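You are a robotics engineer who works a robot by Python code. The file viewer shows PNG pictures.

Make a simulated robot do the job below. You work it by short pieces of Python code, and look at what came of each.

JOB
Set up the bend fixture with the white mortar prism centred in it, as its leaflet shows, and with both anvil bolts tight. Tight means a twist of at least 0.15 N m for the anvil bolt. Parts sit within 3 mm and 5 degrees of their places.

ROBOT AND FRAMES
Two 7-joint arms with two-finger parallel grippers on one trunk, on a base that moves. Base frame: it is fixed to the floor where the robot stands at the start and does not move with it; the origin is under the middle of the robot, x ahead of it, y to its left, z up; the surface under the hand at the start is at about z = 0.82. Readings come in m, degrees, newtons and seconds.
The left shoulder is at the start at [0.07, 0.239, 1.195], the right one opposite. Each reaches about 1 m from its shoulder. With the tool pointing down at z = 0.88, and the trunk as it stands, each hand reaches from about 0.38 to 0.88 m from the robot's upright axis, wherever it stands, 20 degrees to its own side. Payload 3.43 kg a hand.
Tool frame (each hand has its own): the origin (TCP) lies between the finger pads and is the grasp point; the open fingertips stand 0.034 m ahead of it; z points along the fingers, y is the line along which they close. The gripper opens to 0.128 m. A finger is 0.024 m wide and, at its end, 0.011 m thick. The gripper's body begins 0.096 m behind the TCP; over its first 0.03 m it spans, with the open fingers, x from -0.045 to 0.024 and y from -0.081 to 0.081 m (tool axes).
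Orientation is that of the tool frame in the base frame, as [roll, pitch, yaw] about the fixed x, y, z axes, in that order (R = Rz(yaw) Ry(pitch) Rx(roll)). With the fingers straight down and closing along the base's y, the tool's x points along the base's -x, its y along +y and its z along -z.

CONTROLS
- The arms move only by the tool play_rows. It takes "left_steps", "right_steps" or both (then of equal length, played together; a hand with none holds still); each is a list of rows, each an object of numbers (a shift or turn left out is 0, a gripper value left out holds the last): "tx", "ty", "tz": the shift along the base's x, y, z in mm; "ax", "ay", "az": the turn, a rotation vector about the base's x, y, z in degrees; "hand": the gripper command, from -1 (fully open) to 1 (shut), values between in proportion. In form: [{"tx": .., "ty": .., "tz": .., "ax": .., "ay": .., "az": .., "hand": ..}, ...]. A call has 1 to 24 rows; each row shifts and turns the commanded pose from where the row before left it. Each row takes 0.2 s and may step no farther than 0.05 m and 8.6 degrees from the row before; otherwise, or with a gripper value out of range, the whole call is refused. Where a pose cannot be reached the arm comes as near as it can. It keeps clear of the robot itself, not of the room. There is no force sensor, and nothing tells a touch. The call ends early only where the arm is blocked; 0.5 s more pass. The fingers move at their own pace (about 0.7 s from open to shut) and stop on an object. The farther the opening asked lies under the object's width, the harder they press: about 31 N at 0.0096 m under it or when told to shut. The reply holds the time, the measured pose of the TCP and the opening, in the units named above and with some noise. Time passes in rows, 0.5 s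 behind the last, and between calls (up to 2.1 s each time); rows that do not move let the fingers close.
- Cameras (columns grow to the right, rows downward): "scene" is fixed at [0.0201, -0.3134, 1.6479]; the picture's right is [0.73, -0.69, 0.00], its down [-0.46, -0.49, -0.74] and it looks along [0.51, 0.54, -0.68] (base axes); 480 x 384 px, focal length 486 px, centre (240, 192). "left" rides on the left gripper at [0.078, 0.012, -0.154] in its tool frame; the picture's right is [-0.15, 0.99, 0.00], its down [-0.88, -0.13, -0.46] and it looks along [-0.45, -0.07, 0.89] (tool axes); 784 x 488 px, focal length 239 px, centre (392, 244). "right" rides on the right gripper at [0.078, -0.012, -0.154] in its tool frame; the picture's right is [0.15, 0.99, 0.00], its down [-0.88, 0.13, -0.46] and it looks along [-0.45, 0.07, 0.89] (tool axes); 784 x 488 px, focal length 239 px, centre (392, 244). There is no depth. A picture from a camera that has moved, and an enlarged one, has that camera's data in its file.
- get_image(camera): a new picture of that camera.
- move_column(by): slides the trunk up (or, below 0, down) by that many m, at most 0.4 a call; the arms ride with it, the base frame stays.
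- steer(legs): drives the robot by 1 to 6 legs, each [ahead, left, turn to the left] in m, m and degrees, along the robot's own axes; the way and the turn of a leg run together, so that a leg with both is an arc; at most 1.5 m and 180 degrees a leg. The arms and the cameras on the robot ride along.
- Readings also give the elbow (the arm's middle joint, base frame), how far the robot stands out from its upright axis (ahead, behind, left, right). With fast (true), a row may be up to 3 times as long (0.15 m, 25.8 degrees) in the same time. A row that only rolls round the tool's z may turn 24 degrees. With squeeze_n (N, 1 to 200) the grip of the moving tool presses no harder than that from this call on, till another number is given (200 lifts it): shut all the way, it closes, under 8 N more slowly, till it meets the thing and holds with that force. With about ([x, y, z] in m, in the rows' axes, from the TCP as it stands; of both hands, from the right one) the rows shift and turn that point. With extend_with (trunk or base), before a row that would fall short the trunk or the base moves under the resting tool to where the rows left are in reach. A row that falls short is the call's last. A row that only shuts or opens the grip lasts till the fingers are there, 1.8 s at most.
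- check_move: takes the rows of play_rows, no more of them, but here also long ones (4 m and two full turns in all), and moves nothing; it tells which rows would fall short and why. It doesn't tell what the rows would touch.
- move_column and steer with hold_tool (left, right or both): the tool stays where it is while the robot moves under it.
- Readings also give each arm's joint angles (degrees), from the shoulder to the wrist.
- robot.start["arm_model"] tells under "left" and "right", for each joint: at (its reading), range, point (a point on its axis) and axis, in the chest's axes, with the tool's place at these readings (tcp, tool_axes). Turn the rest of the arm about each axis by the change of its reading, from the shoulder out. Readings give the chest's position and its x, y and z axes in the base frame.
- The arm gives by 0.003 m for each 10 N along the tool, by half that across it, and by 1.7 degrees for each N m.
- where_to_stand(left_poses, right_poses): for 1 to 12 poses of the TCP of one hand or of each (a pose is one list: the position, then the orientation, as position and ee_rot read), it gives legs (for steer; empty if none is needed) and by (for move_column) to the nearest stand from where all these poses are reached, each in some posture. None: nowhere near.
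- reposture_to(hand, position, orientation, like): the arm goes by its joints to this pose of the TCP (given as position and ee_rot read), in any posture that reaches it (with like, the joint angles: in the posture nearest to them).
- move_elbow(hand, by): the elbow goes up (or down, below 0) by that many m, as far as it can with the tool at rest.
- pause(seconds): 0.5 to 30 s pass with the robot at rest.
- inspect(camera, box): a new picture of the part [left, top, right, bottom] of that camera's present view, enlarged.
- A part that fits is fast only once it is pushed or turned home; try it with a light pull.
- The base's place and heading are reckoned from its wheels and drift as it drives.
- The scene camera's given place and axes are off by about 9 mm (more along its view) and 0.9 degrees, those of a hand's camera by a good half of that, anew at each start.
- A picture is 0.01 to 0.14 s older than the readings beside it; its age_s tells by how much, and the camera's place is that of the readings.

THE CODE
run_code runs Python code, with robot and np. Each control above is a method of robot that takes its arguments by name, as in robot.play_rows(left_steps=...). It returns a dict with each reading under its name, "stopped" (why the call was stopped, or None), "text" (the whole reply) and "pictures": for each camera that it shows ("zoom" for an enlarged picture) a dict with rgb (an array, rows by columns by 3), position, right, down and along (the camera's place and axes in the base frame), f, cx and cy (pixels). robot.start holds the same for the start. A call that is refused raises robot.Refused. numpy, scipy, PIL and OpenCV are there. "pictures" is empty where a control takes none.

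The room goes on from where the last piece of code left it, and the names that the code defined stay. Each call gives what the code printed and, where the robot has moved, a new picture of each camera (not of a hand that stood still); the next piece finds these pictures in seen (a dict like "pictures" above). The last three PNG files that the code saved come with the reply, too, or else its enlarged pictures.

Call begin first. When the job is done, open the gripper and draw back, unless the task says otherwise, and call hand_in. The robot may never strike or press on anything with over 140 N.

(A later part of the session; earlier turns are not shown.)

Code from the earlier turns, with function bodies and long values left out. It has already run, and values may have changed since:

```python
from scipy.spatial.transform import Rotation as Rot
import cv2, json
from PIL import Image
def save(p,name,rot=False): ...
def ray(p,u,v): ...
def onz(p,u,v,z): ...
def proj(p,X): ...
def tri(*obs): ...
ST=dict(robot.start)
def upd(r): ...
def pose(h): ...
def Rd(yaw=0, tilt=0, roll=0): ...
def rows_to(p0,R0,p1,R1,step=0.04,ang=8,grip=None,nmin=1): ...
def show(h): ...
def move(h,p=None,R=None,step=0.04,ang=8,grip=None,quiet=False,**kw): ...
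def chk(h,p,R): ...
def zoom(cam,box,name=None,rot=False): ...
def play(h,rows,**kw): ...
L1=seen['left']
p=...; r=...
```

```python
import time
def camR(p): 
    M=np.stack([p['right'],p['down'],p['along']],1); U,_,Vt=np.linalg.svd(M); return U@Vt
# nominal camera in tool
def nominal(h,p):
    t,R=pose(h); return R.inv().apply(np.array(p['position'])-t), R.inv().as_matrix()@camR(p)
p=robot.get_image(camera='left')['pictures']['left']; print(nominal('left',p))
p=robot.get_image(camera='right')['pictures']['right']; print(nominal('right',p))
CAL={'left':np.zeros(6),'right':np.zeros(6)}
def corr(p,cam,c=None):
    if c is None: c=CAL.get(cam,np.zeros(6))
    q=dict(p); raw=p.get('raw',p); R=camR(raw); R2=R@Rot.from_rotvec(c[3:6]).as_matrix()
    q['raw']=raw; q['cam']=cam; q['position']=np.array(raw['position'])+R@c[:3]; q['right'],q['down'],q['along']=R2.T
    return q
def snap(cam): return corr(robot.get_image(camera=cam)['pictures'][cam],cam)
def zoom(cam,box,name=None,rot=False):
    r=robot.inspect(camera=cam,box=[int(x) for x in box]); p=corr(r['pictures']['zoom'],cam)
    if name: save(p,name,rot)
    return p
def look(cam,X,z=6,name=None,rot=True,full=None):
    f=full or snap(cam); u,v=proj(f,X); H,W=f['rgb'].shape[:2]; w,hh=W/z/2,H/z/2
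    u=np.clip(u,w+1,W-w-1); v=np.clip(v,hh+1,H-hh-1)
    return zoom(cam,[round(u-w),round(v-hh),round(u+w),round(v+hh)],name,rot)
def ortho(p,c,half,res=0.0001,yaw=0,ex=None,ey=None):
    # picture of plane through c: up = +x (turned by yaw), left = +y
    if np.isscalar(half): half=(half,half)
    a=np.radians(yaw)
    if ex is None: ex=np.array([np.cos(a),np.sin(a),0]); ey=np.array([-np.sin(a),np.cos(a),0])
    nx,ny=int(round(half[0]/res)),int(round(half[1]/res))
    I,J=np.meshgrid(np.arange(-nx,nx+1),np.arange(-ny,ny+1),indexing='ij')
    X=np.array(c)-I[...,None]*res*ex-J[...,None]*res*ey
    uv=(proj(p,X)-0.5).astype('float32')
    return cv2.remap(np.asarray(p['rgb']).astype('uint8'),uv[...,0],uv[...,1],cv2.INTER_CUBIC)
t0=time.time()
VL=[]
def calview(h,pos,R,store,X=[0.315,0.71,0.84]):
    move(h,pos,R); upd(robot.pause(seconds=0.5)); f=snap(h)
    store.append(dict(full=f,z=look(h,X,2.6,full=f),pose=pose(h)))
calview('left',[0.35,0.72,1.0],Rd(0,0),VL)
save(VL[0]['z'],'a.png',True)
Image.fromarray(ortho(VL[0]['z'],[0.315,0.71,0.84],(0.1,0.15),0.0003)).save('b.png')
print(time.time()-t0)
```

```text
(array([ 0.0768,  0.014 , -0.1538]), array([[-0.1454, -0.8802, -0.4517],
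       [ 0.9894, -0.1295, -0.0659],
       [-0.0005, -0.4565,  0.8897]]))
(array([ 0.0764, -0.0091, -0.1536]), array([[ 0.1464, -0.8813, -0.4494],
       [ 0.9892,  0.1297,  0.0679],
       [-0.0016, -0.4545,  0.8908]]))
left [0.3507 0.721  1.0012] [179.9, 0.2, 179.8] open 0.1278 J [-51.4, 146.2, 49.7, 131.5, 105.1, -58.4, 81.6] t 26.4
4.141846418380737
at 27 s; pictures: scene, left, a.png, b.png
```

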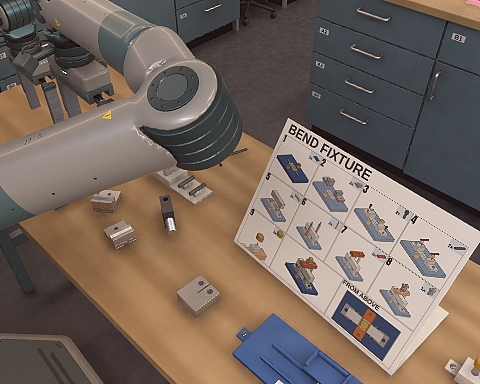

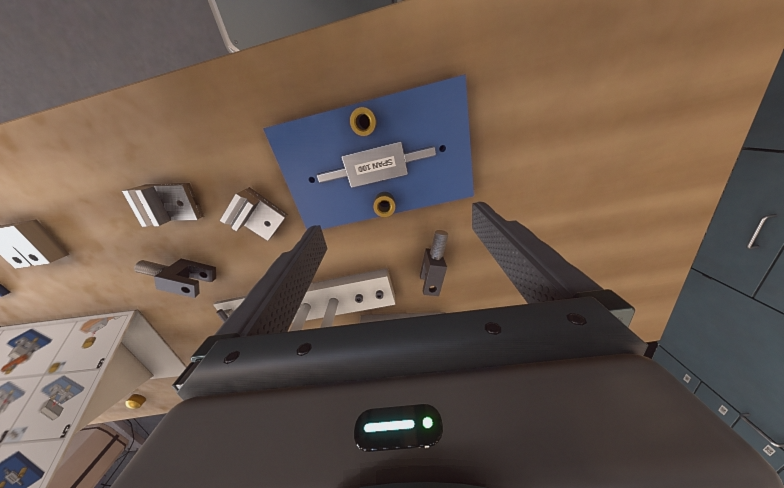

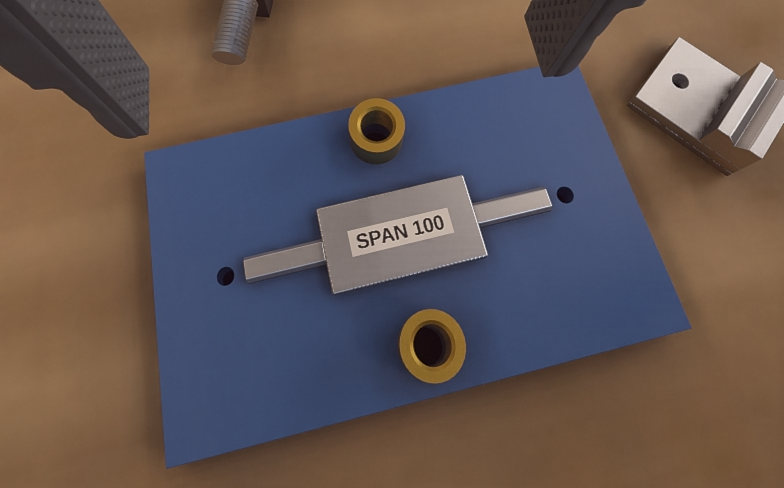

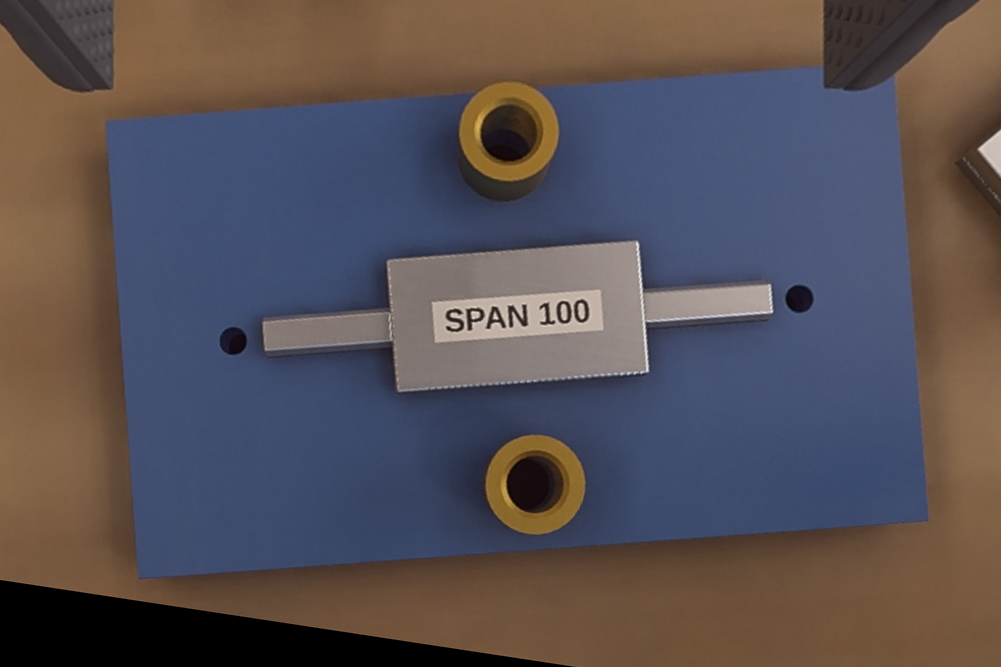

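```python
def calview(h,pos,R,store,X=[0.315,0.71,0.84]):
    move(h,pos,R); upd(robot.pause(seconds=0.5)); f=snap(h)
    store.append(dict(full=f,z=look(h,X,2.6,full=f),pose=pose(h),J=ST[h+'_joint angles']))
    n=nominal(h,f['raw']); print('   nom',n[0],Rot.from_matrix(n[1]).as_euler('xyz',degrees=True))
r=upd(robot.move_elbow(hand='left',by=-0.08)); show('left'); print(ST['left_elbow'])
for pos,R in [([0.35,0.74,1.0],Rd(45,0)),([0.32,0.76,1.0],Rd(90,0)),([0.35,0.70,1.0],Rd(-40,0)),([0.32,0.68,1.0],Rd(-80,0)),([0.36,0.72,0.95],Rd(0,0)),([0.38,0.72,1.0],Rd(0,-25)),([0.36,0.78,1.0],Rd(0,0,-25)),([0.36,0.66,1.0],Rd(0,0,20)),([0.40,0.72,1.10],Rd(0,0))]:
    calview('left',pos,R,VL)
```

```text
left [0.3508 0.7206 1.0008] [180.0, 0.3, 179.8] open 0.1278 J [-66.5, 139.2, 69.1, 131.7, 99.6, -74.7, 85.9] t 28.2
[0.2906, 1.046, 1.324]
left [0.3507 0.7395 0.9976] [179.9, 0.0, -135.2] open 0.1278 J [-57.6, 139.5, 57.2, 132.1, 101.9, -66.8, 126.7] t 29.9
   nom [ 0.0766  0.0124 -0.1549] [-27.1458  -0.0356  98.4115]
left [0.3194 0.7595 1.0003] [179.9, -0.2, -90.0] open 0.1278 J [-51.9, 137.3, 51.2, 137.7, 101.7, -63.2, 172.5] t 32.1
   nom [ 0.0749  0.0118 -0.1543] [-27.1967  -0.0267  98.4371]
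left [0.3483 0.7008 1.0006] [-179.5, -0.1, 140.2] open 0.1278 J [-62.2, 143.6, 63.9, 130.9, 102.1, -69.2, 47.0] t 36.9
   nom [ 0.0769  0.0127 -0.1538] [-27.0612   0.0629  98.365 ]
left [0.3202 0.6797 1.0021] [180.0, 0.0, 99.7] open 0.1278 J [-61.0, 147.0, 64.7, 135.1, 101.6, -67.5, 13.8] t 39.1
   nom [ 0.0795  0.0105 -0.153 ] [-27.1699   0.0017  98.3255]
left [0.3605 0.7187 0.9495] [179.9, 0.2, -179.8] open 0.1278 J [-63.2, 144.1, 54.8, 130.4, 94.8, -62.4, 86.6] t 42.4
   nom [ 0.0774  0.013  -0.1528] [-27.0594  -0.1182  98.471 ]
left [0.3771 0.72   1.0015] [-179.9, -25.0, 179.9] open 0.1278 J [-65.9, 146.7, 59.6, 108.4, 127.9, -79.9, 60.2] t 44.3
   nom [ 0.0769  0.0128 -0.1536] [-27.1356  -0.003   98.5636]
left [0.3605 0.778  0.9976] [-155.0, -0.3, 179.9] open 0.1278 J [-50.4, 121.9, 43.4, 128.9, 115.0, -48.2, 52.0] t 46.5
   nom [ 0.0785  0.0133 -0.1535] [-27.1262   0.0811  98.4255]
>> ['left hand out of reach, approached as far as the arm can: row 5 (row 5: joint 1, 2 at its end (1 is at the shoulder); short by 0.019 m and 7.0 degrees)']
left [0.3602 0.698  1.0009] [174.2, -0.1, 179.9] open 0.1278 J [-65.6, 146.9, 67.9, 127.8, 101.3, -77.3, 88.5] t 48.8
   nom [ 0.0753  0.0131 -0.1516] [-27.0838  -0.0097  98.2834]
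left [0.3986 0.7214 1.0988] [-180.0, 0.0, -179.7] open 0.1278 J [-56.1, 140.9, 70.0, 119.1, 113.8, -80.0, 73.3] t 50.5
   nom [ 0.0757  0.0133 -0.1538] [-27.0131  -0.0696  98.4471]
at 51 s; pictures: scene, left, 088_zoom.png, 092_zoom.png, 096_zoom.png
```

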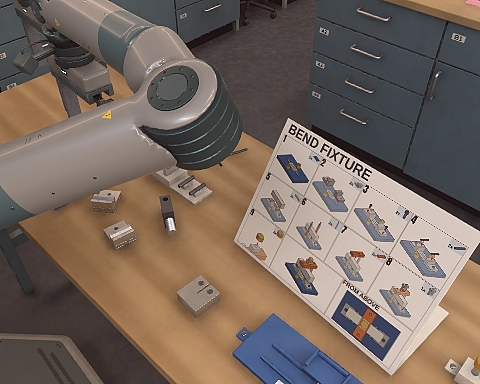

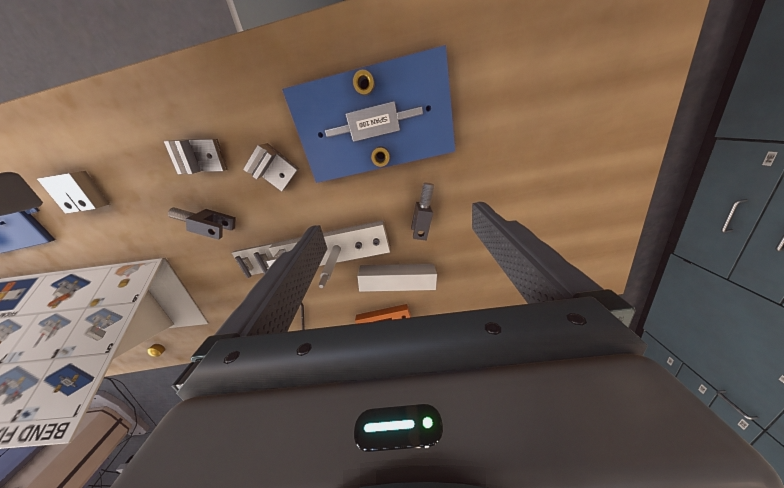

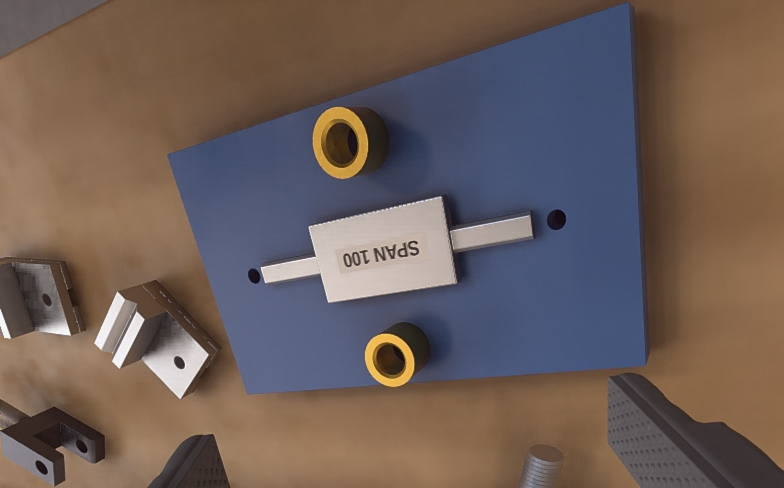

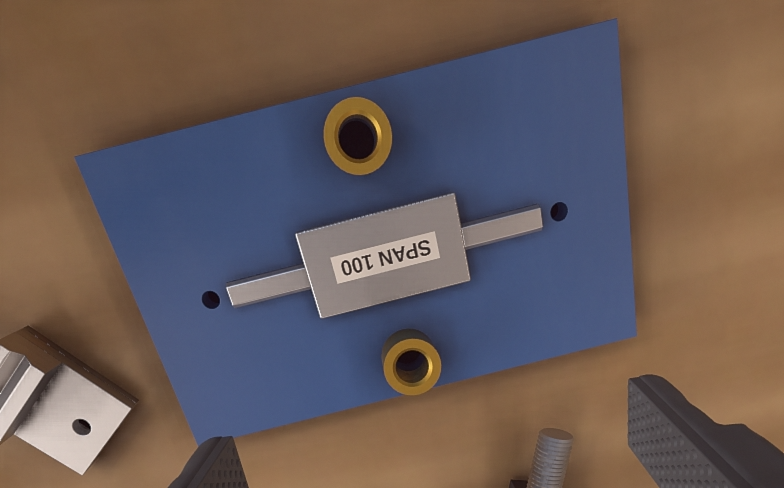

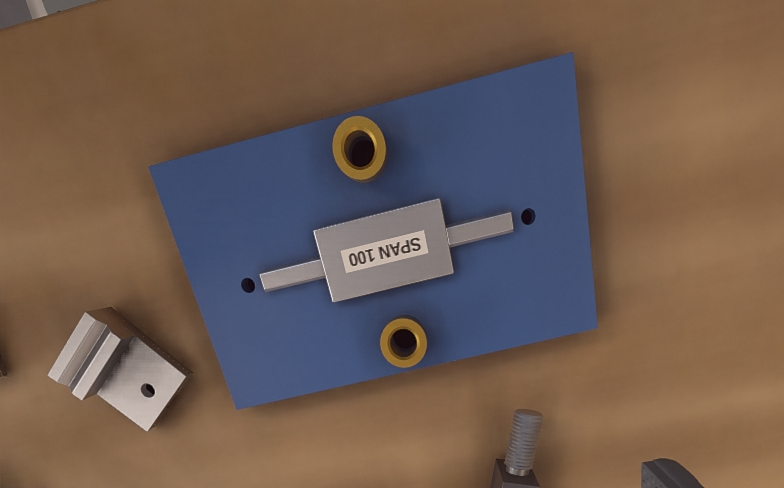

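```python
from scipy import ndimage as ndi
from scipy.optimize import least_squares
def sample(p,X,ch=None):
    uv=proj(p,X)-0.5
    a=np.asarray(p['rgb']).astype('float32')
    if ch is None: 
        return np.stack([ndi.map_coordinates(a[...,k],[uv[...,1],uv[...,0]],order=1,mode='nearest') for k in range(3)],-1)
    return ndi.map_coordinates(a@np.array(ch,'float32'),[uv[...,1],uv[...,0]],order=1,mode='nearest')
def fit_circle(p,c,r,ch=(.33,.33,.33),sign=1,w=0.0015,it=3,fixr=False,arc=None):
    # sign=+1: value rises outward
    c=np.array(c,float); th=np.linspace(0,2*np.pi,90,endpoint=False) if arc is None else np.radians(np.linspace(*arc,60))
    D=np.stack([np.cos(th),np.sin(th),0*th],1)
    for k in range(it):
        rr=r+np.linspace(-w,w,61)
        v=sample(p,c+D[:,None,:]*rr[None,:,None],ch)
        g=sign*ndi.gaussian_filter1d(v,max(1.0,0.00015/(rr[1]-rr[0])),axis=1,order=1,mode='nearest')
        i=g.argmax(1); P=c[:2]+D[:,:2]*rr[i][:,None]; wt=g.max(1); ok=wt>0.3*np.median(wt)
        s=least_squares(lambda x:(np.linalg.norm(P[ok]-x[:2],axis=1)-(r if fixr else x[2]))*1000,[c[0],c[1],r],loss='cauchy',f_scale=0.1)
        c[:2]=s.x[:2]; r=r if fixr else s.x[2]; w=max(w*0.6,0.0007)
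    return c,r,np.median(np.abs(s.fun))
def blob(p,c,kind,half=0.012):
    o=ortho(p,c,half,0.0002).astype(float)
    if kind=='hole': m=o.sum(2)<0.5*np.median(o.sum(2))
    else: m=(o[...,0]-o[...,2]>0.7*np.percentile(o[...,0]-o[...,2],97))
    m=ndi.binary_fill_holes(ndi.binary_closing(m,iterations=2)); l,n=ndi.label(m)
    k=np.argmax(ndi.sum(m,l,range(1,n+1)))+1; i,j=ndi.center_of_mass(l==k); n0=(m.shape[0]-1)/2
    return np.array(c)+np.array([-(i-n0),-(j-n0),0])*0.0002
F0={}
for n,uvs in dict(hL=[(528,216),(556,219)],hR=[(248,285),(254,276)],bN=[(359,147),(336,143)],bF=[(403,343),(390,360)]).items():
    F0[n],e=tri((VL[9]['z'],*uvs[0]),(VL[7]['z'],*uvs[1])); print(n,F0[n],e)
def detect(store):
    for i,v in enumerate(store):
        v['obs']={}; s=''
        for n,X in F0.items():
            p=v['z']
            try:
                if n[0]=='h': c,r,e=fit_circle(p,blob(p,X,'hole'),0.004,sign=1)
                else: c,r,e=fit_circle(p,blob(p,X,'bush',0.022),0.014,ch=(1,0,-1),sign=-1,w=0.002)
            except Exception as ex: print(ex); continue
            s+=f' {n} {np.round((c-X)[:2]*1000,1)} r{r*1000:.2f} e{e:.2f}'
            if e<0.12: v['obs'][n]=proj(p,c)
        print(i,s)
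detect(VL)
```

```text
hL [0.3119 0.7905 0.8393] [[-0.1, -0.4], [0.2, 0.5]]
hR [0.3245 0.6193 0.8375] [[-0.3, -0.6], [0.3, 0.6]]
bN [0.2688 0.7021 0.8642] [[-0.2, -0.7], [0.3, 0.8]]
bF [0.3682 0.7087 0.8583] [[-0.3, -0.5], [0.3, 0.6]]
0  hL [ 0.9 -0.2] r4.14 e0.05 hR [1.4 0. ] r4.18 e0.05 bN [1.1 0.1] r13.80 e0.05 bF [1.3 0.3] r14.00 e0.06
1  hL [-0.1  0.5] r4.16 e0.05 hR [0.3 0.9] r4.22 e0.05 bN [0.1 0.4] r13.81 e0.05 bF [0.2 1.5] r14.03 e0.05
2  hL [-3.7  0.9] r4.12 e0.05 hR [-2.7 -5.5] r3.35 e0.23 bN [-3.5  0.5] r13.77 e0.05 bF [-3.6  1.7] r14.08 e0.04
3  hL [ 4.4 -2.2] r4.16 e0.05 hR [ 4.5 -1.9] r4.16 e0.07 bN [ 4.8 -2. ] r13.80 e0.04 bF [ 4.5 -2.2] r14.01 e0.05
4  hL [ 1.1 -4.1] r4.17 e0.05 hR [ 1.3 -3.5] r4.16 e0.07 bN [ 1.8 -3.9] r13.77 e0.03 bF [ 1.1 -4.1] r14.01 e0.03
5  hL [1.9 0.8] r4.16 e0.04 hR [2.2 1.7] r4.20 e0.03 bN [2.4 1.5] r13.68 e0.02 bF [2.1 1.6] r13.95 e0.03
6  hL [-0.   0.8] r4.12 e0.06 hR [-0.4  1.4] r4.17 e0.06 bN [1.1 1. ] r13.78 e0.05 bF [-0.6  1.3] r14.00 e0.05
7  hL [0.2 0.1] r4.16 e0.04 hR [-0.3 -0. ] r4.17 e0.08 bN [0.3 1.9] r13.78 e0.04 bF [ 0.  -0.6] r14.04 e0.05
8  hL [1.5 0.4] r4.17 e0.07 hR [1.9 1. ] r4.20 e0.04 bN [1.9 0.2] r13.76 e0.03 bF [1.8 1.2] r13.97 e0.05
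9  hL [0.6 0.3] r4.15 e0.07 hR [0.6 0.1] r4.19 e0.05 bN [0.9 0. ] r13.88 e0.05 bF [0.6 0.4] r14.06 e0.07
at 51 s; pictures: none, as the robot has not moved
```

```python
def nomavg(store,h):
    ts=[];Rs=[]
    for v in store:
        t,R=v['pose']; raw=v['full']['raw']
        ts.append(R.inv().apply(raw['position']-t)); Rs.append(R.inv().as_matrix()@camR(raw))
    return np.mean(ts,0),Rot.from_matrix(Rs).mean(),np.std(ts,0)
NOM={'left':nomavg(VL,'left')}; print(NOM['left'][0],NOM['left'][1].as_euler('xyz',degrees=True),NOM['left'][2])
def viaTCP(v,h):
    t,R=v['pose']; q=dict(v['z']['raw']); q['position']=t+R.apply(NOM[h][0]); q['right'],q['down'],q['along']=(R*NOM[h][1]).as_matrix().T; return q
names=list(F0)
def solve(store,h,src):
    def res(x):
        out=[]
        for v in store:
            q=corr(v['z']['raw'] if src=='cam' else viaTCP(v,h),h,x[:6])
            for n,uv in v['obs'].items():
                X=x[6+3*names.index(n):][:3]; d=(X-q['position'])@q['along']
                out+=list((proj(q,X)-uv)*d/q['f']*1000)
        return np.array(out+list(x[:3]/0.005*0.1)+list(x[3:6]/0.01*0.1))
    s=least_squares(res,np.r_[np.zeros(6),np.concatenate([F0[n] for n in names])],x_scale=0.001)
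    print(src,'rms mm',np.sqrt(np.mean(s.fun[:-6]**2)),'cal',s.x[:3]*1000,np.degrees(s.x[3:6])); print(s.x[6:].reshape(-1,3))
    return s
s=solve(VL,'left','cam'); print(np.round(s.fun[:-6],2))
s2=solve(VL,'left','tcp')
```

```text
[ 0.077   0.0125 -0.1535] [-27.1152  -0.023   98.4127] [0.0014 0.0008 0.0008]
cam rms mm 0.6778843073634594 cal [-3.8732 -4.3612 -8.3417] [-0.8673 -0.0003  0.5544]
[[0.3113 0.7896 0.8398]
 [0.3227 0.6161 0.8397]
 [0.2664 0.6998 0.8615]
 [0.3673 0.7063 0.8619]]
[ 0.66  0.39  0.68  0.3   0.58  0.42  0.64  0.28  1.02 -0.54  0.97 -0.46  1.21 -0.33  1.19 -0.44 -0.22 -0.83 -0.23 -0.21  0.01 -0.3  -0.88 -1.81
 -1.06 -1.63 -1.2  -1.66 -1.01 -1.49  0.64  0.02  0.58 -0.06  0.49  0.09  0.53  0.3  -0.56  0.41 -0.72  0.52 -0.69  0.47 -0.6   0.46 -0.17 -0.08
  0.1   0.16 -0.06  0.17 -0.1   0.06 -0.08  1.58  0.01  1.01  0.25  1.39  0.13  1.13 -0.03 -0.12 -0.38  0.13 -0.3  -0.1  -0.16  0.05 -0.08  0.05
 -0.54  0.29 -0.36  0.01 -0.27  0.37]
tcp rms mm 0.6098778833015266 cal [-6.1836 -4.4679 -6.2906] [-0.883   0.1557  0.6418]
[[0.3118 0.787  0.8423]
 [0.3228 0.6161 0.8426]
 [0.2674 0.6983 0.8637]
 [0.367  0.7047 0.864 ]]
at 51 s; pictures: none, as the robot has not moved
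```

```python
def fit_edge(p,A,B,w=0.002,ch=None,sign=0,n=40,trim=0.08,nrm=None,it=2):
    # edge A->B in a level plane; returns point, direction, residual. sign=+1: value rises toward the left normal
    A=np.array(A,float);B=np.array(B,float)
    for k in range(it):
        d=(B-A)/np.linalg.norm(B-A); N=np.cross([0,0,1],d) if nrm is None else np.array(nrm,float)
        t=np.linspace(trim,1-trim,n); oo=np.linspace(-w,w,61)
        v=sample(p,A+(B-A)*t[:,None,None]+N*oo[None,:,None],ch)
        g=ndi.gaussian_filter1d(v,max(1.0,0.00015/(oo[1]-oo[0])),axis=1,order=1,mode='nearest')
        g=np.linalg.norm(g,axis=2) if ch is None else (np.abs(g) if sign==0 else sign*g)
        o=oo[g.argmax(1)]*1000
        best=None
        for i in range(0,n//2,2):
            for j in range(n//2+2,n,2):
                b=(o[j]-o[i])/(t[j]-t[i]); a=o[i]-b*t[i]; c=np.sum(np.minimum(np.abs(a+b*t-o),0.3))
                if best is None or c<best[0]: best=(c,a,b)
        s=least_squares(lambda x:x[0]+x[1]*t-o,best[1:],loss='cauchy',f_scale=0.08)
        A,B=A+N*s.x[0]/1000,B+N*(s.x[0]+s.x[1])/1000; w=max(w*0.5,0.0008)
    return A,B,np.median(np.abs(s.fun))
def isect(A,B,C,D):
    t=np.linalg.solve(np.stack([(B-A)[:2],(C-D)[:2]],1),(C-A)[:2]); return A+(B-A)*t[0]
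CAL['left']=s.x[:6].copy()
F={n:s.x[6+3*i:9+3*i].copy() for i,n in enumerate(names)}
p=corr(VL[9]['z'],'left')
for n,uv in dict(cNR=(149,166),cNL=(573,52),cFL=(597,328),cFR=(236,409)).items():
    F[n]=onz(p,*uv,0.8398); print(n,F[n])
for n,uv in dict(s1=(314,230),s2=(440,198),s3=(453,273),s4=(332,302)).items(): print(n,onz(p,*uv,0.848))
def detect_corners(store,h):
    for i,v in enumerate(store):
        p=corr(v['z'],h); off=np.mean([onz(p,*uv,F[n][2])-F[n] for n,uv in v['obs'].items() if n[0]!='c'],0)
        cs=['cNR','cFR','cFL','cNL']; E=[]
        for k in range(4):
            E.append(fit_edge(p,F[cs[k]]+off,F[cs[(k+1)%4]]+off,w=0.002))
        s_=''
        for k in range(4):
            X=isect(*E[k-1][:2],*E[k][:2]); e=max(E[k-1][2],E[k][2]); uv=proj(p,X)
            s_+=f' {cs[k]} {np.round((X-off-F[cs[k]])[:2]*1000,1)} e{e:.2f}'
            if e<0.15: v['obs'][cs[k]]=uv
        print(i,s_)
detect_corners(VL,'left')
```

```text
cNR [0.2544 0.579  0.8398]
cNL [0.2389 0.819  0.8398]
cFL [0.3791 0.8279 0.8398]
cFR [0.3944 0.5871 0.8398]
s1 [0.2996 0.6651 0.848 ]
s2 [0.2947 0.7396 0.848 ]
s3 [0.3339 0.7418 0.848 ]
s4 [0.3388 0.6668 0.848 ]
0  cNR [ 0.1 -1.2] e0.07 cFR [ 1.3 -1. ] e0.07 cFL [0.6 0.5] e0.08 cNL [-0.1 -0.1] e0.08
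1  cNR [ 0.  -1.4] e0.07 cFR [ 1.1 -0.7] e0.07 cFL [0.9 1.2] e0.07 cNL [-0.2  0.3] e0.07
2  cNR [ 0.1 -2.3] e0.51 cFR [ 0.9 -0.5] e0.51 cFL [0.8 1.4] e0.10 cNL [-0.5  0.7] e0.10
3  cNR [ 0.1 -1.6] e0.08 cFR [ 1.3 -1.2] e0.08 cFL [0.4 0.4] e0.06 cNL [0. 0.] e0.05
4  cNR [-0.1 -1.9] e0.17 cFR [ 1.  -0.9] e0.17 cFL [-0.   1.9] e0.09 cNL [-0.2  1.9] e0.10
5  cNR [ 0.2 -0.9] e0.07 cFR [ 1.  -0.8] e0.10 cFL [0.5 0.3] e0.10 cNL [ 0.  -0.2] e0.06
6  cNR [ 0.1 -1.4] e0.13 cFR [ 1.1 -1.4] e0.13 cFL [0.8 0.6] e0.10 cNL [0.1 0.1] e0.12
7  cNR [ 0.6 -0.8] e0.11 cFR [ 1.4 -0.8] e0.11 cFL [0.1 0.6] e0.11 cNL [-0.4  0.1] e0.07
8  cNR [ 0.1 -0.9] e0.10 cFR [ 0.9 -0.7] e0.10 cFL [0.6 0.2] e0.10 cNL [ 0.1 -0.2] e0.10
9  cNR [ 0.3 -0.9] e0.09 cFR [ 0.8 -0.6] e0.12 cFL [0.4 0.1] e0.12 cNL [ 0.2 -0.3] e0.11
at 51 s; pictures: none, as the robot has not moved
```

```python
def plate_pts(m):
    cx,cy,cz,yaw,hs,bs,bh,L,W=m; R=Rot.from_euler('z',yaw).as_matrix(); c=np.array([cx,cy,cz])
    loc=dict(hL=(0,hs,0),hR=(0,-hs,0),bN=(-bs,0,bh),bF=(bs,0,bh),cNR=(-W,-L,0),cNL=(-W,L,0),cFL=(W,L,0),cFR=(W,-L,0))
    return {k:c+R@np.array(v) for k,v in loc.items()}
def shift(q,d):
    q=dict(q); R=Rot.from_rotvec(d[3:6]).as_matrix(); q['position']=q['position']+d[:3]
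    for k in('right','down','along'): q[k]=R@q[k]
    return q
def solve2(store,h,m0,fixm=False,sp=0.0007,sr=0.0015):
    n=len(store)
    def res(x):
        m=m0 if fixm else x[6:15]; P=plate_pts(m); out=[]; pri=[]
        for i,v in enumerate(store):
            d=x[15+6*i:21+6*i]; q=shift(corr(v['z']['raw'],h,x[:6]),d)
            for k,uv in v['obs'].items():
                e=(proj(q,P[k])-uv)/(0.25 if k[0]!='c' else 0.5); out+=list(np.sign(e)*np.sqrt(4*np.log1p(e*e/4)))
            pri+=list(d[:3]/sp)+list(d[3:]/sr)
        return np.array(out+pri+list(x[:3]/0.005)+list(x[3:6]/0.01)+(list((x[6:15]-m0)*1e4) if fixm else []))
    s=least_squares(res,np.r_[CAL[h],m0,np.zeros(6*n)],x_scale=0.001)
    cov=np.linalg.inv(s.jac.T@s.jac); sd=np.sqrt(np.diag(cov))
    print('cal',s.x[:3]*1000,np.degrees(s.x[3:6]),'sd',sd[:3]*1000,np.degrees(sd[3:6])); print('m',s.x[6:15],'sd',sd[6:15]*1000)
    no=sum(2*len(v['obs']) for v in store); print('rms',np.sqrt(np.mean(s.fun[:no]**2)))
    for i,v in enumerate(store):
        d=s.x[15+6*i:21+6*i]; print(i,np.round(d[:3]*1000,2),np.round(np.degrees(d[3:]),2),'| tcp-cam',np.round((viaTCP(v,h)['position']-v['z']['raw']['position'])*1000,2), np.round((Rot.from_matrix(camR(viaTCP(v,h)))*Rot.from_matrix(camR(v['z']['raw'])).inv()).as_rotvec(degrees=True),2))
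    return s
m0=np.array([0.317,0.703,0.84,0.065,0.086,0.05,0.022,0.12,0.07])
s=solve2(VL,'left',m0)
```

```text
cal [-4.4811 -2.0751 -6.0043] [-0.3583  0.2052  0.308 ] sd [0.4742 0.8327 1.8318] [0.0612 0.1106 0.2151]
m [0.317  0.7032 0.8404 0.0702 0.0863 0.0502 0.022  0.1203 0.0701] sd [0.4084 0.4131 1.4424 4.1198 0.5123 0.2986 0.2381 0.7148 0.4178]
rms 0.5431472996362171
0 [0.38 0.27 0.12] [ 0.05 -0.   -0.  ] | tcp-cam [0.88 0.34 0.18] [ 0.1   0.03 -0.01]
1 [-0.69  0.43 -0.57] [ 0.07  0.05 -0.01] | tcp-cam [-0.35 -0.22 -1.42] [-0.01  0.03 -0.  ]
2 [ 0.13 -0.25 -0.69] [-0.02  0.01 -0.02] | tcp-cam [-0.7  -2.02 -0.83] [-0.08  0.02  0.02]
3 [-1.29  0.42  0.19] [ 0.02  0.11 -0.02] | tcp-cam [-0.14 -0.15 -0.32] [-0.1   0.03 -0.05]
4 [ 0.38  0.06 -0.02] [-0.03 -0.04 -0.04] | tcp-cam [ 2.39 -2.13  0.46] [ 0.05  0.03 -0.09]
5 [-0.19 -0.41  0.72] [-0.02  0.01  0.01] | tcp-cam [ 0.45 -0.44  0.66] [ 0.09 -0.07  0.06]
6 [ 0.16 -0.26 -0.31] [-0.01  0.    0.08] | tcp-cam [-0.1 -0.3 -0.1] [0.05 0.02 0.14]
7 [ 0.89 -0.02  0.  ] [-0.05 -0.06  0.04] | tcp-cam [ 1.58 -0.75  0.29] [-0.1   0.03  0.  ]
8 [-0.15 -0.05  0.44] [-0.    0.01 -0.  ] | tcp-cam [-1.7  -0.77  1.78] [-0.02 -0.02 -0.13]
9 [ 0.39 -0.2   0.13] [-0.   -0.03  0.  ] | tcp-cam [-1.21 -0.8  -0.37] [ 0.03 -0.11  0.03]
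at 51 s; pictures: none, as the robot has not moved
```

```python
CAL['left']=s.x[:6].copy(); PM=s.x[6:15].copy()
def toolcam(p,h):
    # the same picture with its camera given in the tool frame
    q=dict(p['raw']); q['position']=NOM[h][0].copy(); q['right'],q['down'],q['along']=NOM[h][1].as_matrix().T; return corr(q,h)
def gval(w): return float(np.clip(1-2*w/0.128,-1,1))
def grip(h,w,n=1,**kw):
    r=play(h,[dict(hand=gval(w))]+[{} for _ in range(n-1)],**kw); return ST[h+'_opening']
FT={}
FT['o']=(ST['left_opening'],zoom('left',[270,160,520,300],'a.png',True))
grip('left',0.04,3); FT['m']=(ST['left_opening'],zoom('left',[330,175,461,256],'b.png',True))
grip('left',0.0,3); FT['c']=(ST['left_opening'],zoom('left',[330,175,461,256],'c.png',True))
for k,(w,p) in FT.items():
    q=toolcam(p,'left'); print(k,w,[ (784-proj(q,[x,y,0.034])[0],488-proj(q,[x,y,0.034])[1]) for x in(0.012,-0.012) for y in(w/2,-w/2)])
```

```text
o 0.1278 [(np.float64(159.7431094625034), np.float64(330.16387623783123)), (np.float64(627.6712461868017), np.float64(262.4443401238064)), (np.float64(159.5440250408592), np.float64(248.02760007141023)), (np.float64(603.9352557712198), np.float64(186.8139742816885))]
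m 0.0405 [(np.float64(264.9198518140429), np.float64(276.2815475337553)), (np.float64(547.7974939651076), np.float64(235.34290503706328)), (np.float64(248.38532450912965), np.float64(123.94729148650043)), (np.float64(517.0440700070551), np.float64(86.94031480737544))]
c 0.0 [(np.float64(407.2669422663105), np.float64(255.68077964642393)), (np.float64(407.2669422663105), np.float64(255.68077964642393)), (np.float64(383.53307428440337), np.float64(105.33107404343792)), (np.float64(383.53307428440337), np.float64(105.33107404343792))]
at 53 s; pictures: scene, left, a.png, b.png, c.png
```

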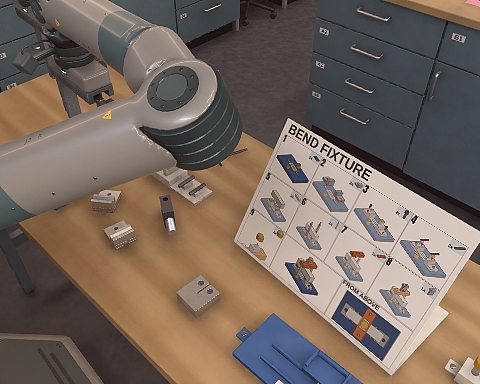

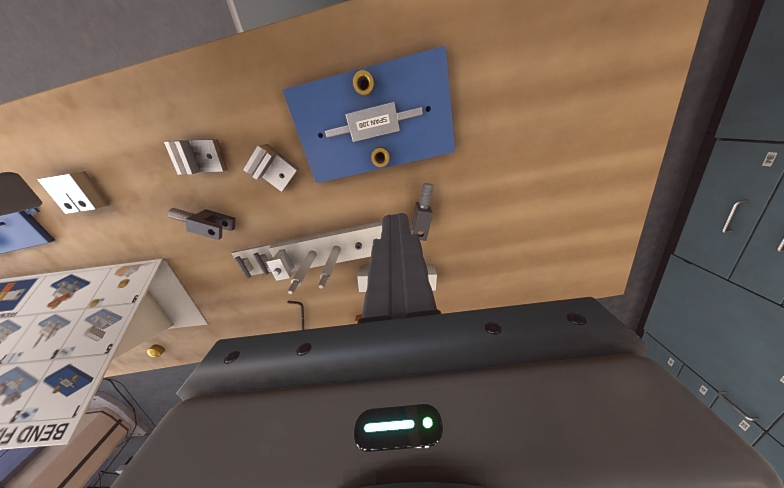

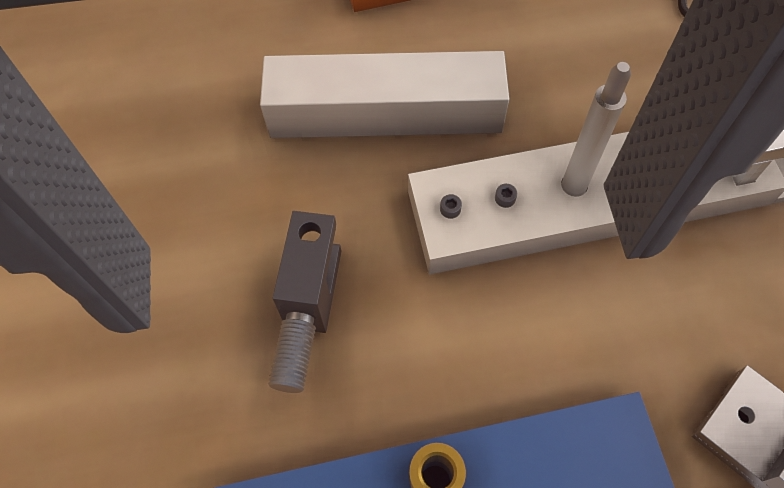

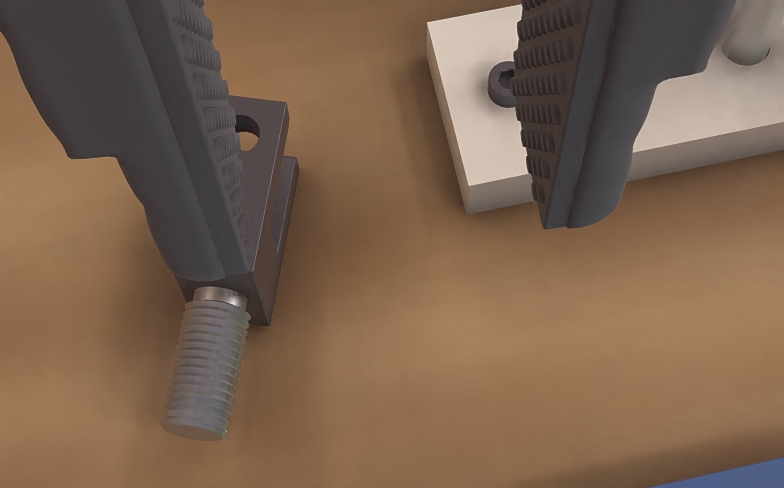

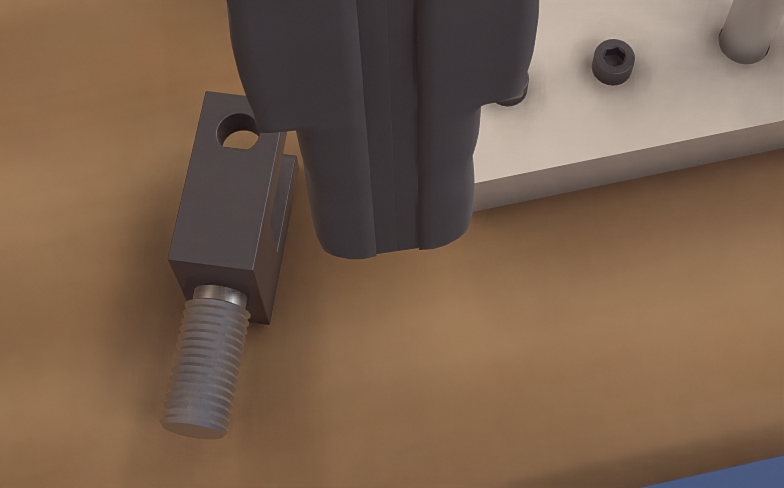

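```python
def R180(u,v): return np.array([784-u,488-v],float)
FO={'left':[(FT['o'],1,1,R180(149.5,327.5)),(FT['o'],-1,1,R180(150.5,247.5)),(FT['o'],1,-1,R180(628,258.5)),(FT['o'],-1,-1,R180(604.5,187)),(FT['m'],1,1,R180(251.5,271.5)),(FT['m'],1,-1,R180(544,228.5)),(FT['c'],1,0,R180(397.5,251.5))]}
def solve3(store,h,m0,fixm=False,sp=0.0006,sr=0.001,mix=0.35):
    n=len(store)
    base=[]
    for v in store:
        q=dict(v['z']['raw']); q['position']=(1-mix)*q['position']+mix*viaTCP(v,h)['position']; base.append(q)
    def res(x):
        m=x[6:15]; P=plate_pts(m); out=[]; pri=[]; dx,dy,dz=x[-3:]
        for i,v in enumerate(store):
            d=x[15+6*i:21+6*i]; q=shift(corr(base[i],h,x[:6]),d)
            for k,uv in v['obs'].items():
                e=(proj(q,P[k])-uv)/(0.2 if k[0]!='c' else 0.4); out+=list(np.sign(e)*np.sqrt(4*np.log1p(e*e/4)))
            pri+=list(d[:3]/sp)+list(d[3:]/sr)
        fo=[]
        for (w,p),sx,sy,uv in FO[h]:
            q=dict(p['raw']); q['position']=NOM[h][0].copy(); q['right'],q['down'],q['along']=NOM[h][1].as_matrix().T; q=corr(q,h,x[:6])
            fo+=list((proj(q,[sx*(0.012+dx),sy*(w/2+dy),0.034+dz])-uv)/0.8)
        return np.array(fo+out+pri+list(x[:3]/0.005)+list(x[3:6]/0.01)+[dx/0.0005,dy/0.001,dz/0.0005]+(list((x[6:15]-m0)*np.array([0,0,0,0,1,1,1,1,1])*1e5) if fixm else []))
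    s=least_squares(res,np.r_[CAL[h],m0,np.zeros(6*n+3)],x_scale=0.001)
    cov=np.linalg.inv(s.jac.T@s.jac); sd=np.sqrt(np.diag(cov))
    print('cal',s.x[:3]*1000,np.degrees(s.x[3:6]),'sd',sd[:3]*1000,np.degrees(sd[3:6])); print('m',s.x[6:15],'sd',sd[6:15]*1000)
    print('finger',s.x[-3:]*1000,np.round(s.fun[:2*len(FO[h])],1),'cost',s.cost)
    for i,v in enumerate(store):
        d=s.x[15+6*i:21+6*i]; print(i,np.round(d[:3]*1000,2),np.round(np.degrees(d[3:]),2))
    return s
s=solve3(VL,'left',PM)
grip('left',0.128,3)
```

```text
cal [-5.6935 -2.636  -3.4732] [-0.3659  0.2286  0.2909] sd [0.1803 0.2876 0.6742] [0.0466 0.0514 0.0734]
m [0.3172 0.7022 0.8406 0.0706 0.0856 0.0497 0.0218 0.1193 0.0695] sd [0.256  0.242  1.0587 1.4532 0.3172 0.184  0.1807 0.4432 0.26  ]
finger [-0.5112  0.4686 -0.1645] [-0.9 -0.5 -0.1 -0.9  0.5 -0.8 -0.1  1.4  0.7 -0.  -0.  -1.  -1.2  1.6] cost 50.04195202628234
0 [0.21 0.25 0.15] [ 0.04  0.01 -0.01]
1 [-1.31  0.3   0.  ] [ 0.04  0.06 -0.02]
2 [-0.45 -0.77 -0.38] [-0.03  0.03 -0.01]
3 [-0.77  0.34  0.35] [ 0.01  0.05 -0.01]
4 [ 0.83 -0.01 -0.03] [-0.01 -0.05 -0.04]
5 [-0.34 -0.26  1.01] [-0.02  0.02  0.01]
6 [ 0.45 -0.19 -0.35] [-0.01 -0.01  0.07]
7 [ 0.56  0.07 -0.43] [-0.03 -0.02  0.03]
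8 [0.33 0.26 0.05] [ 0.01 -0.01 -0.  ]
9 [ 0.49 -0.   -0.37] [ 0.01 -0.02  0.  ]
at 55 s; pictures: scene, left
```

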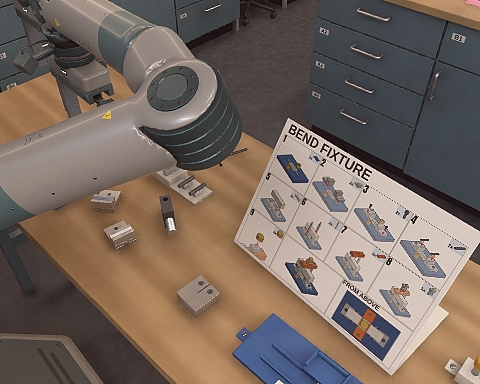

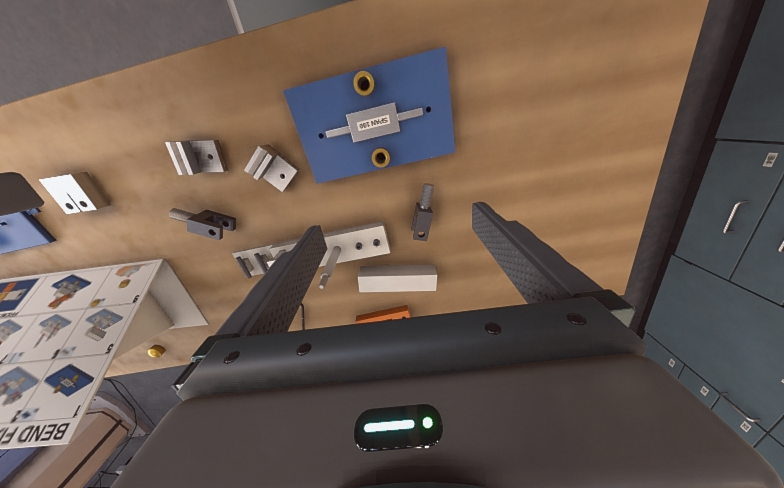

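```python
mN=s.x[6:15].copy(); mN[4:]=[0.086,0.05,0.022,0.12,0.07]
s=solve3(VL,'left',mN,fixm=True); CAL['left']=s.x[:6].copy(); PM=s.x[6:15].copy()
AM=robot.start['arm_model']
def fk(h,q,chest=None):
    m=AM[h]; R=np.eye(3); t=np.zeros(3); pts=[]
    for a,p,q0,qi in zip(m['axis'],m['point'],m['at'],q):
        a=np.array(a)/np.linalg.norm(a); p=np.array(p); pts.append(R@p+t)
        Ri=Rot.from_rotvec(a*np.radians(qi-q0)).as_matrix(); t=t+R@(p-Ri@p); R=R@Ri
    C=np.array(ST['chest axes']).T; c=np.array(ST['chest position']) if chest is None else np.array(chest)
    return C@(R@np.array(m['tcp'])+t)+c, Rot.from_matrix(C@R@np.array(m['tool_axes']).T), np.array(pts)@C.T+c
for h in('left','right'):
    a,b,pts=fk(h,ST[h+'_joint angles']); print(a,ST[h+'_position'],b.as_euler('xyz',degrees=True),pts[3],ST[h+'_elbow'])
def iks(h,p,R,n=40,chest=None,q0=None):
    rg=np.array(AM[h]['range']); out=[]; rng=np.random.default_rng(0); mid=rg.mean(1); hw=(rg[:,1]-rg[:,0])/2
    for i in range(n):
        def f(q):
            a,b,_=fk(h,q,chest); return np.r_[(a-p)*1000,(b*R.inv()).as_rotvec(degrees=True)*3,((q-mid)/hw)**3*0.5]
        s=least_squares(f,rng.uniform(rg[:,0],rg[:,1]) if q0 is None else q0,bounds=(rg[:,0],rg[:,1]),max_nfev=80)
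        if np.linalg.norm(s.fun[:6])<1 and not any(np.abs(s.x-o).max()<25 for o in out): out.append(s.x)
    return out
for q in iks('left',np.array([0.317,0.70,0.90]),Rd(0,0),30): print(np.round(q),fk('left',q)[2][3])
```

```text
cal [-5.7558 -2.4288 -3.9173] [-0.3349  0.2431  0.2953] sd [0.1786 0.2712 0.5797] [0.043  0.0509 0.0736]
m [0.3172 0.7021 0.8392 0.0706 0.086  0.05   0.022  0.12   0.07  ] sd [0.2559 0.219  0.6186 1.457  0.0095 0.0092 0.01   0.0098 0.0096]
finger [-0.4976  0.5215 -0.3301] [-1.2 -0.4 -0.3 -0.9  0.7 -0.8  0.   1.4  0.9 -0.1 -0.2 -0.9 -1.1  1.6] cost 57.40832258199392
0 [0.11 0.24 0.14] [ 0.04  0.01 -0.01]
1 [-1.33  0.23 -0.05] [ 0.04  0.06 -0.02]
2 [-0.45 -0.85 -0.4 ] [-0.03  0.03 -0.01]
3 [-0.82  0.35  0.32] [ 0.02  0.05 -0.01]
4 [ 0.8  -0.02 -0.1 ] [-0.01 -0.05 -0.04]
5 [-0.4  -0.27  0.7 ] [-0.02  0.02  0.01]
6 [ 0.66 -0.21 -0.3 ] [-0.01 -0.02  0.08]
7 [ 0.49  0.44 -0.37] [-0.01 -0.02  0.04]
8 [ 0.29  0.12 -0.  ] [-0.01 -0.01 -0.  ]
9 [ 0.65 -0.03  0.08] [ 0.   -0.03 -0.  ]
[0.3969 0.7187 1.1014] [0.3982, 0.7214, 1.0992] [-179.9952   -0.0328 -179.592 ] [0.2707 1.0297 1.3783] [0.2673, 1.0336, 1.3766]
[0.3212 0.3933 1.1221] [0.3234, 0.3968, 1.1216] [ 179.9001    0.5436 -179.4917] [0.2972 0.0563 1.3348] [0.2975, 0.0597, 1.3333]
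[ 87.  40. -97. 136. -99.  85. -84.] [0.3176 1.0366 1.1689]
[  89.   40. -100.  136.   82.  -83.   96.] [0.3191 1.0353 1.1793]
at 55 s; pictures: none, as the robot has not moved
```

```python
move('left',[0.35,0.95,1.20],Rd(0,0))
qs=iks('left',np.array([0.35,0.95,1.20]),Rd(0,0),1,q0=np.array([87,40,-97,136,-99,85,-84.])); print(qs)
try:
    r=upd(robot.reposture_to(hand='left',position=[0.35,0.95,1.20],orientation=[180,0,180],like=[float(x) for x in qs[0]])); print(r['text'])
except robot.Refused as e: print('refused',e)
```

```text
left [0.3528 0.9519 1.1986] [179.9, 0.5, 179.7] open 0.1279 J [-38.9, 113.6, 66.8, 114.0, 117.2, -103.9, 46.4] t 57.1
[array([ 131.1358,   67.5197, -100.8185,  113.7457,  -64.1349,  108.33  , -131.3304])]
t: 66.6
left_position: [0.351, 0.9503, 1.1996]
left_ee_rot: [-179.7, 0.0, 179.9]
left_opening: 0.1279
left_joint angles: [130.6, 67.7, -99.7, 114.5, -63.9, 108.3, -130.6]
left_elbow: [0.1197, 1.1715, 1.3155]
right_position: [0.3249, 0.3973, 1.1209]
right_ee_rot: [-179.9, 0.3, -179.5]
right_opening: 0.128
right_joint angles: [113.5, 39.6, -87.8, 129.9, -65.6, 91.4, -89.2]
right_elbow: [0.2964, 0.06, 1.3368]
trunk travel left (down, up): [-0.675, 0.265]
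robot x, y, heading: [-0.1004, 0.5418, 0.3]
stands out: [0.505, 0.299, 0.701, 0.555]
chest position: [-0.0929, 0.5452, 1.1947]
chest axes: [[1.0, 0.0055, -0.0033], [-0.0055, 1.0, -0.0008], [0.0033, 0.0008, 1.0]]
at 67 s; pictures: scene, left
```

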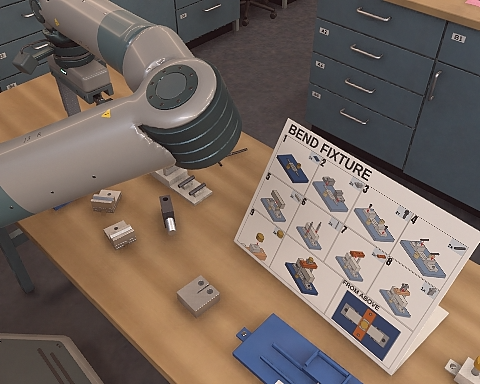

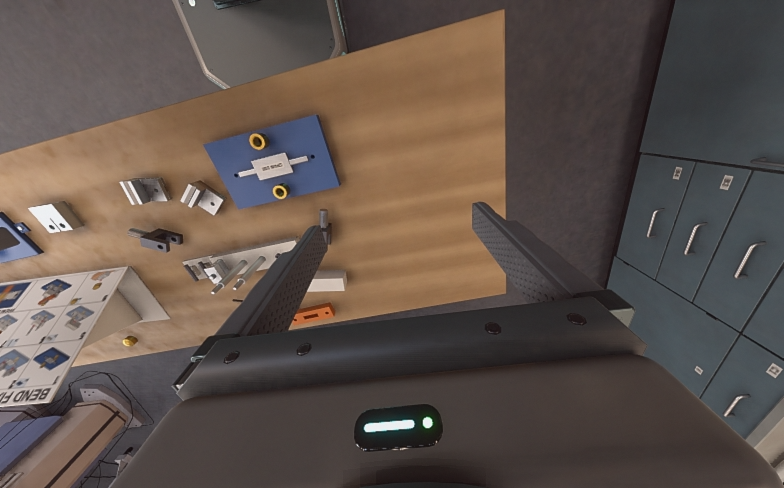

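```python
move('left',[0.25,1.10,1.20],Rd(20,0))
VR=[]
for pos,R in [([0.37,0.66,1.03],Rd(0,0)),([0.35,0.72,1.02],Rd(45,0)),([0.32,0.73,1.0],Rd(90,0)),([0.32,0.62,0.98],Rd(90,30)),([0.30,0.62,0.98],Rd(60,30)),([0.36,0.68,0.97],Rd(20,0)),([0.35,0.66,1.02],Rd(-35,0))]:
    calview('right',pos,R,VR)
NOM['right']=nomavg(VR,'right'); print(NOM['right'][0],NOM['right'][1].as_euler('xyz',degrees=True),NOM['right'][2])
FR={}
FR['o']=(ST['right_opening'],zoom('right',[270,160,520,300],'a.png',True))
grip('right',0.04,4); FR['m']=(ST['right_opening'],zoom('right',[330,175,461,256],'b.png',True))
grip('right',0.0,3); FR['c']=(ST['right_opening'],zoom('right',[330,175,461,256],'c.png',True))
grip('right',0.128,3)
```

```text
>> ['left hand out of reach, approached as far as the arm can: row 4 (row 4: joint 1, 6 at its end (1 is at the shoulder); short by 0.009 m and 1.0 degrees)']
left [0.2743 1.0626 1.1971] [179.9, -0.2, -164.7] open 0.1279 J [168.1, 81.3, -134.3, 115.1, -66.1, 115.8, -130.1] t 68.4
right [0.3681 0.6595 1.0304] [-180.0, -0.2, 179.9] open 0.128 J [104.5, 2.6, -94.2, 103.3, -76.7, 83.1, -80.3] t 70.6
   nom [ 0.0767 -0.0098 -0.1544] [-27.2217   0.0341  81.6351]
right [0.3501 0.7207 1.0202] [180.0, -0.1, -134.9] open 0.128 J [100.8, -5.7, -91.1, 97.0, -79.6, 86.5, -122.5] t 72.9
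   nom [ 0.0751 -0.0092 -0.1533] [-27.1688  -0.092   81.6698]
right [0.3206 0.7308 1.0009] [-180.0, 0.4, -89.9] open 0.128 J [98.0, -7.3, -90.5, 100.7, -82.9, 86.6, -162.1] t 75.3
   nom [ 0.0775 -0.0123 -0.1532] [-27.1263  -0.1     81.5089]
right [0.3198 0.6185 0.9788] [-179.7, 30.0, -90.0] open 0.128 J [86.4, 23.5, -87.7, 129.8, -101.4, 64.1, -161.6] t 77.2
   nom [ 0.0763 -0.0102 -0.1551] [-27.0233  -0.0399  81.5956]
right [0.2997 0.6206 0.9802] [180.0, 30.1, -120.3] open 0.128 J [85.9, 16.6, -87.4, 139.6, -118.7, 80.4, -115.3] t 79.1
   nom [ 0.0747 -0.011  -0.1546] [-26.9219  -0.0392  81.643 ]
right [0.3586 0.6792 0.9722] [-179.8, -0.6, -160.2] open 0.128 J [88.6, -0.5, -85.9, 102.4, -90.0, 94.5, -96.5] t 81.6
   nom [ 0.0769 -0.0097 -0.1532] [-27.0418  -0.1971  81.5378]
right [0.3523 0.6594 1.0196] [-179.7, -0.1, 144.9] open 0.128 J [92.8, 1.9, -82.8, 106.0, -85.2, 96.2, -40.1] t 84.3
   nom [ 0.0791 -0.0106 -0.154 ] [-27.0504  -0.0384  81.3716]
[ 0.0766 -0.0104 -0.154 ] [-27.0792  -0.0675  81.566 ] [0.0014 0.001  0.0007]
at 89 s; pictures: scene, right, left, a.png, b.png, c.png
```

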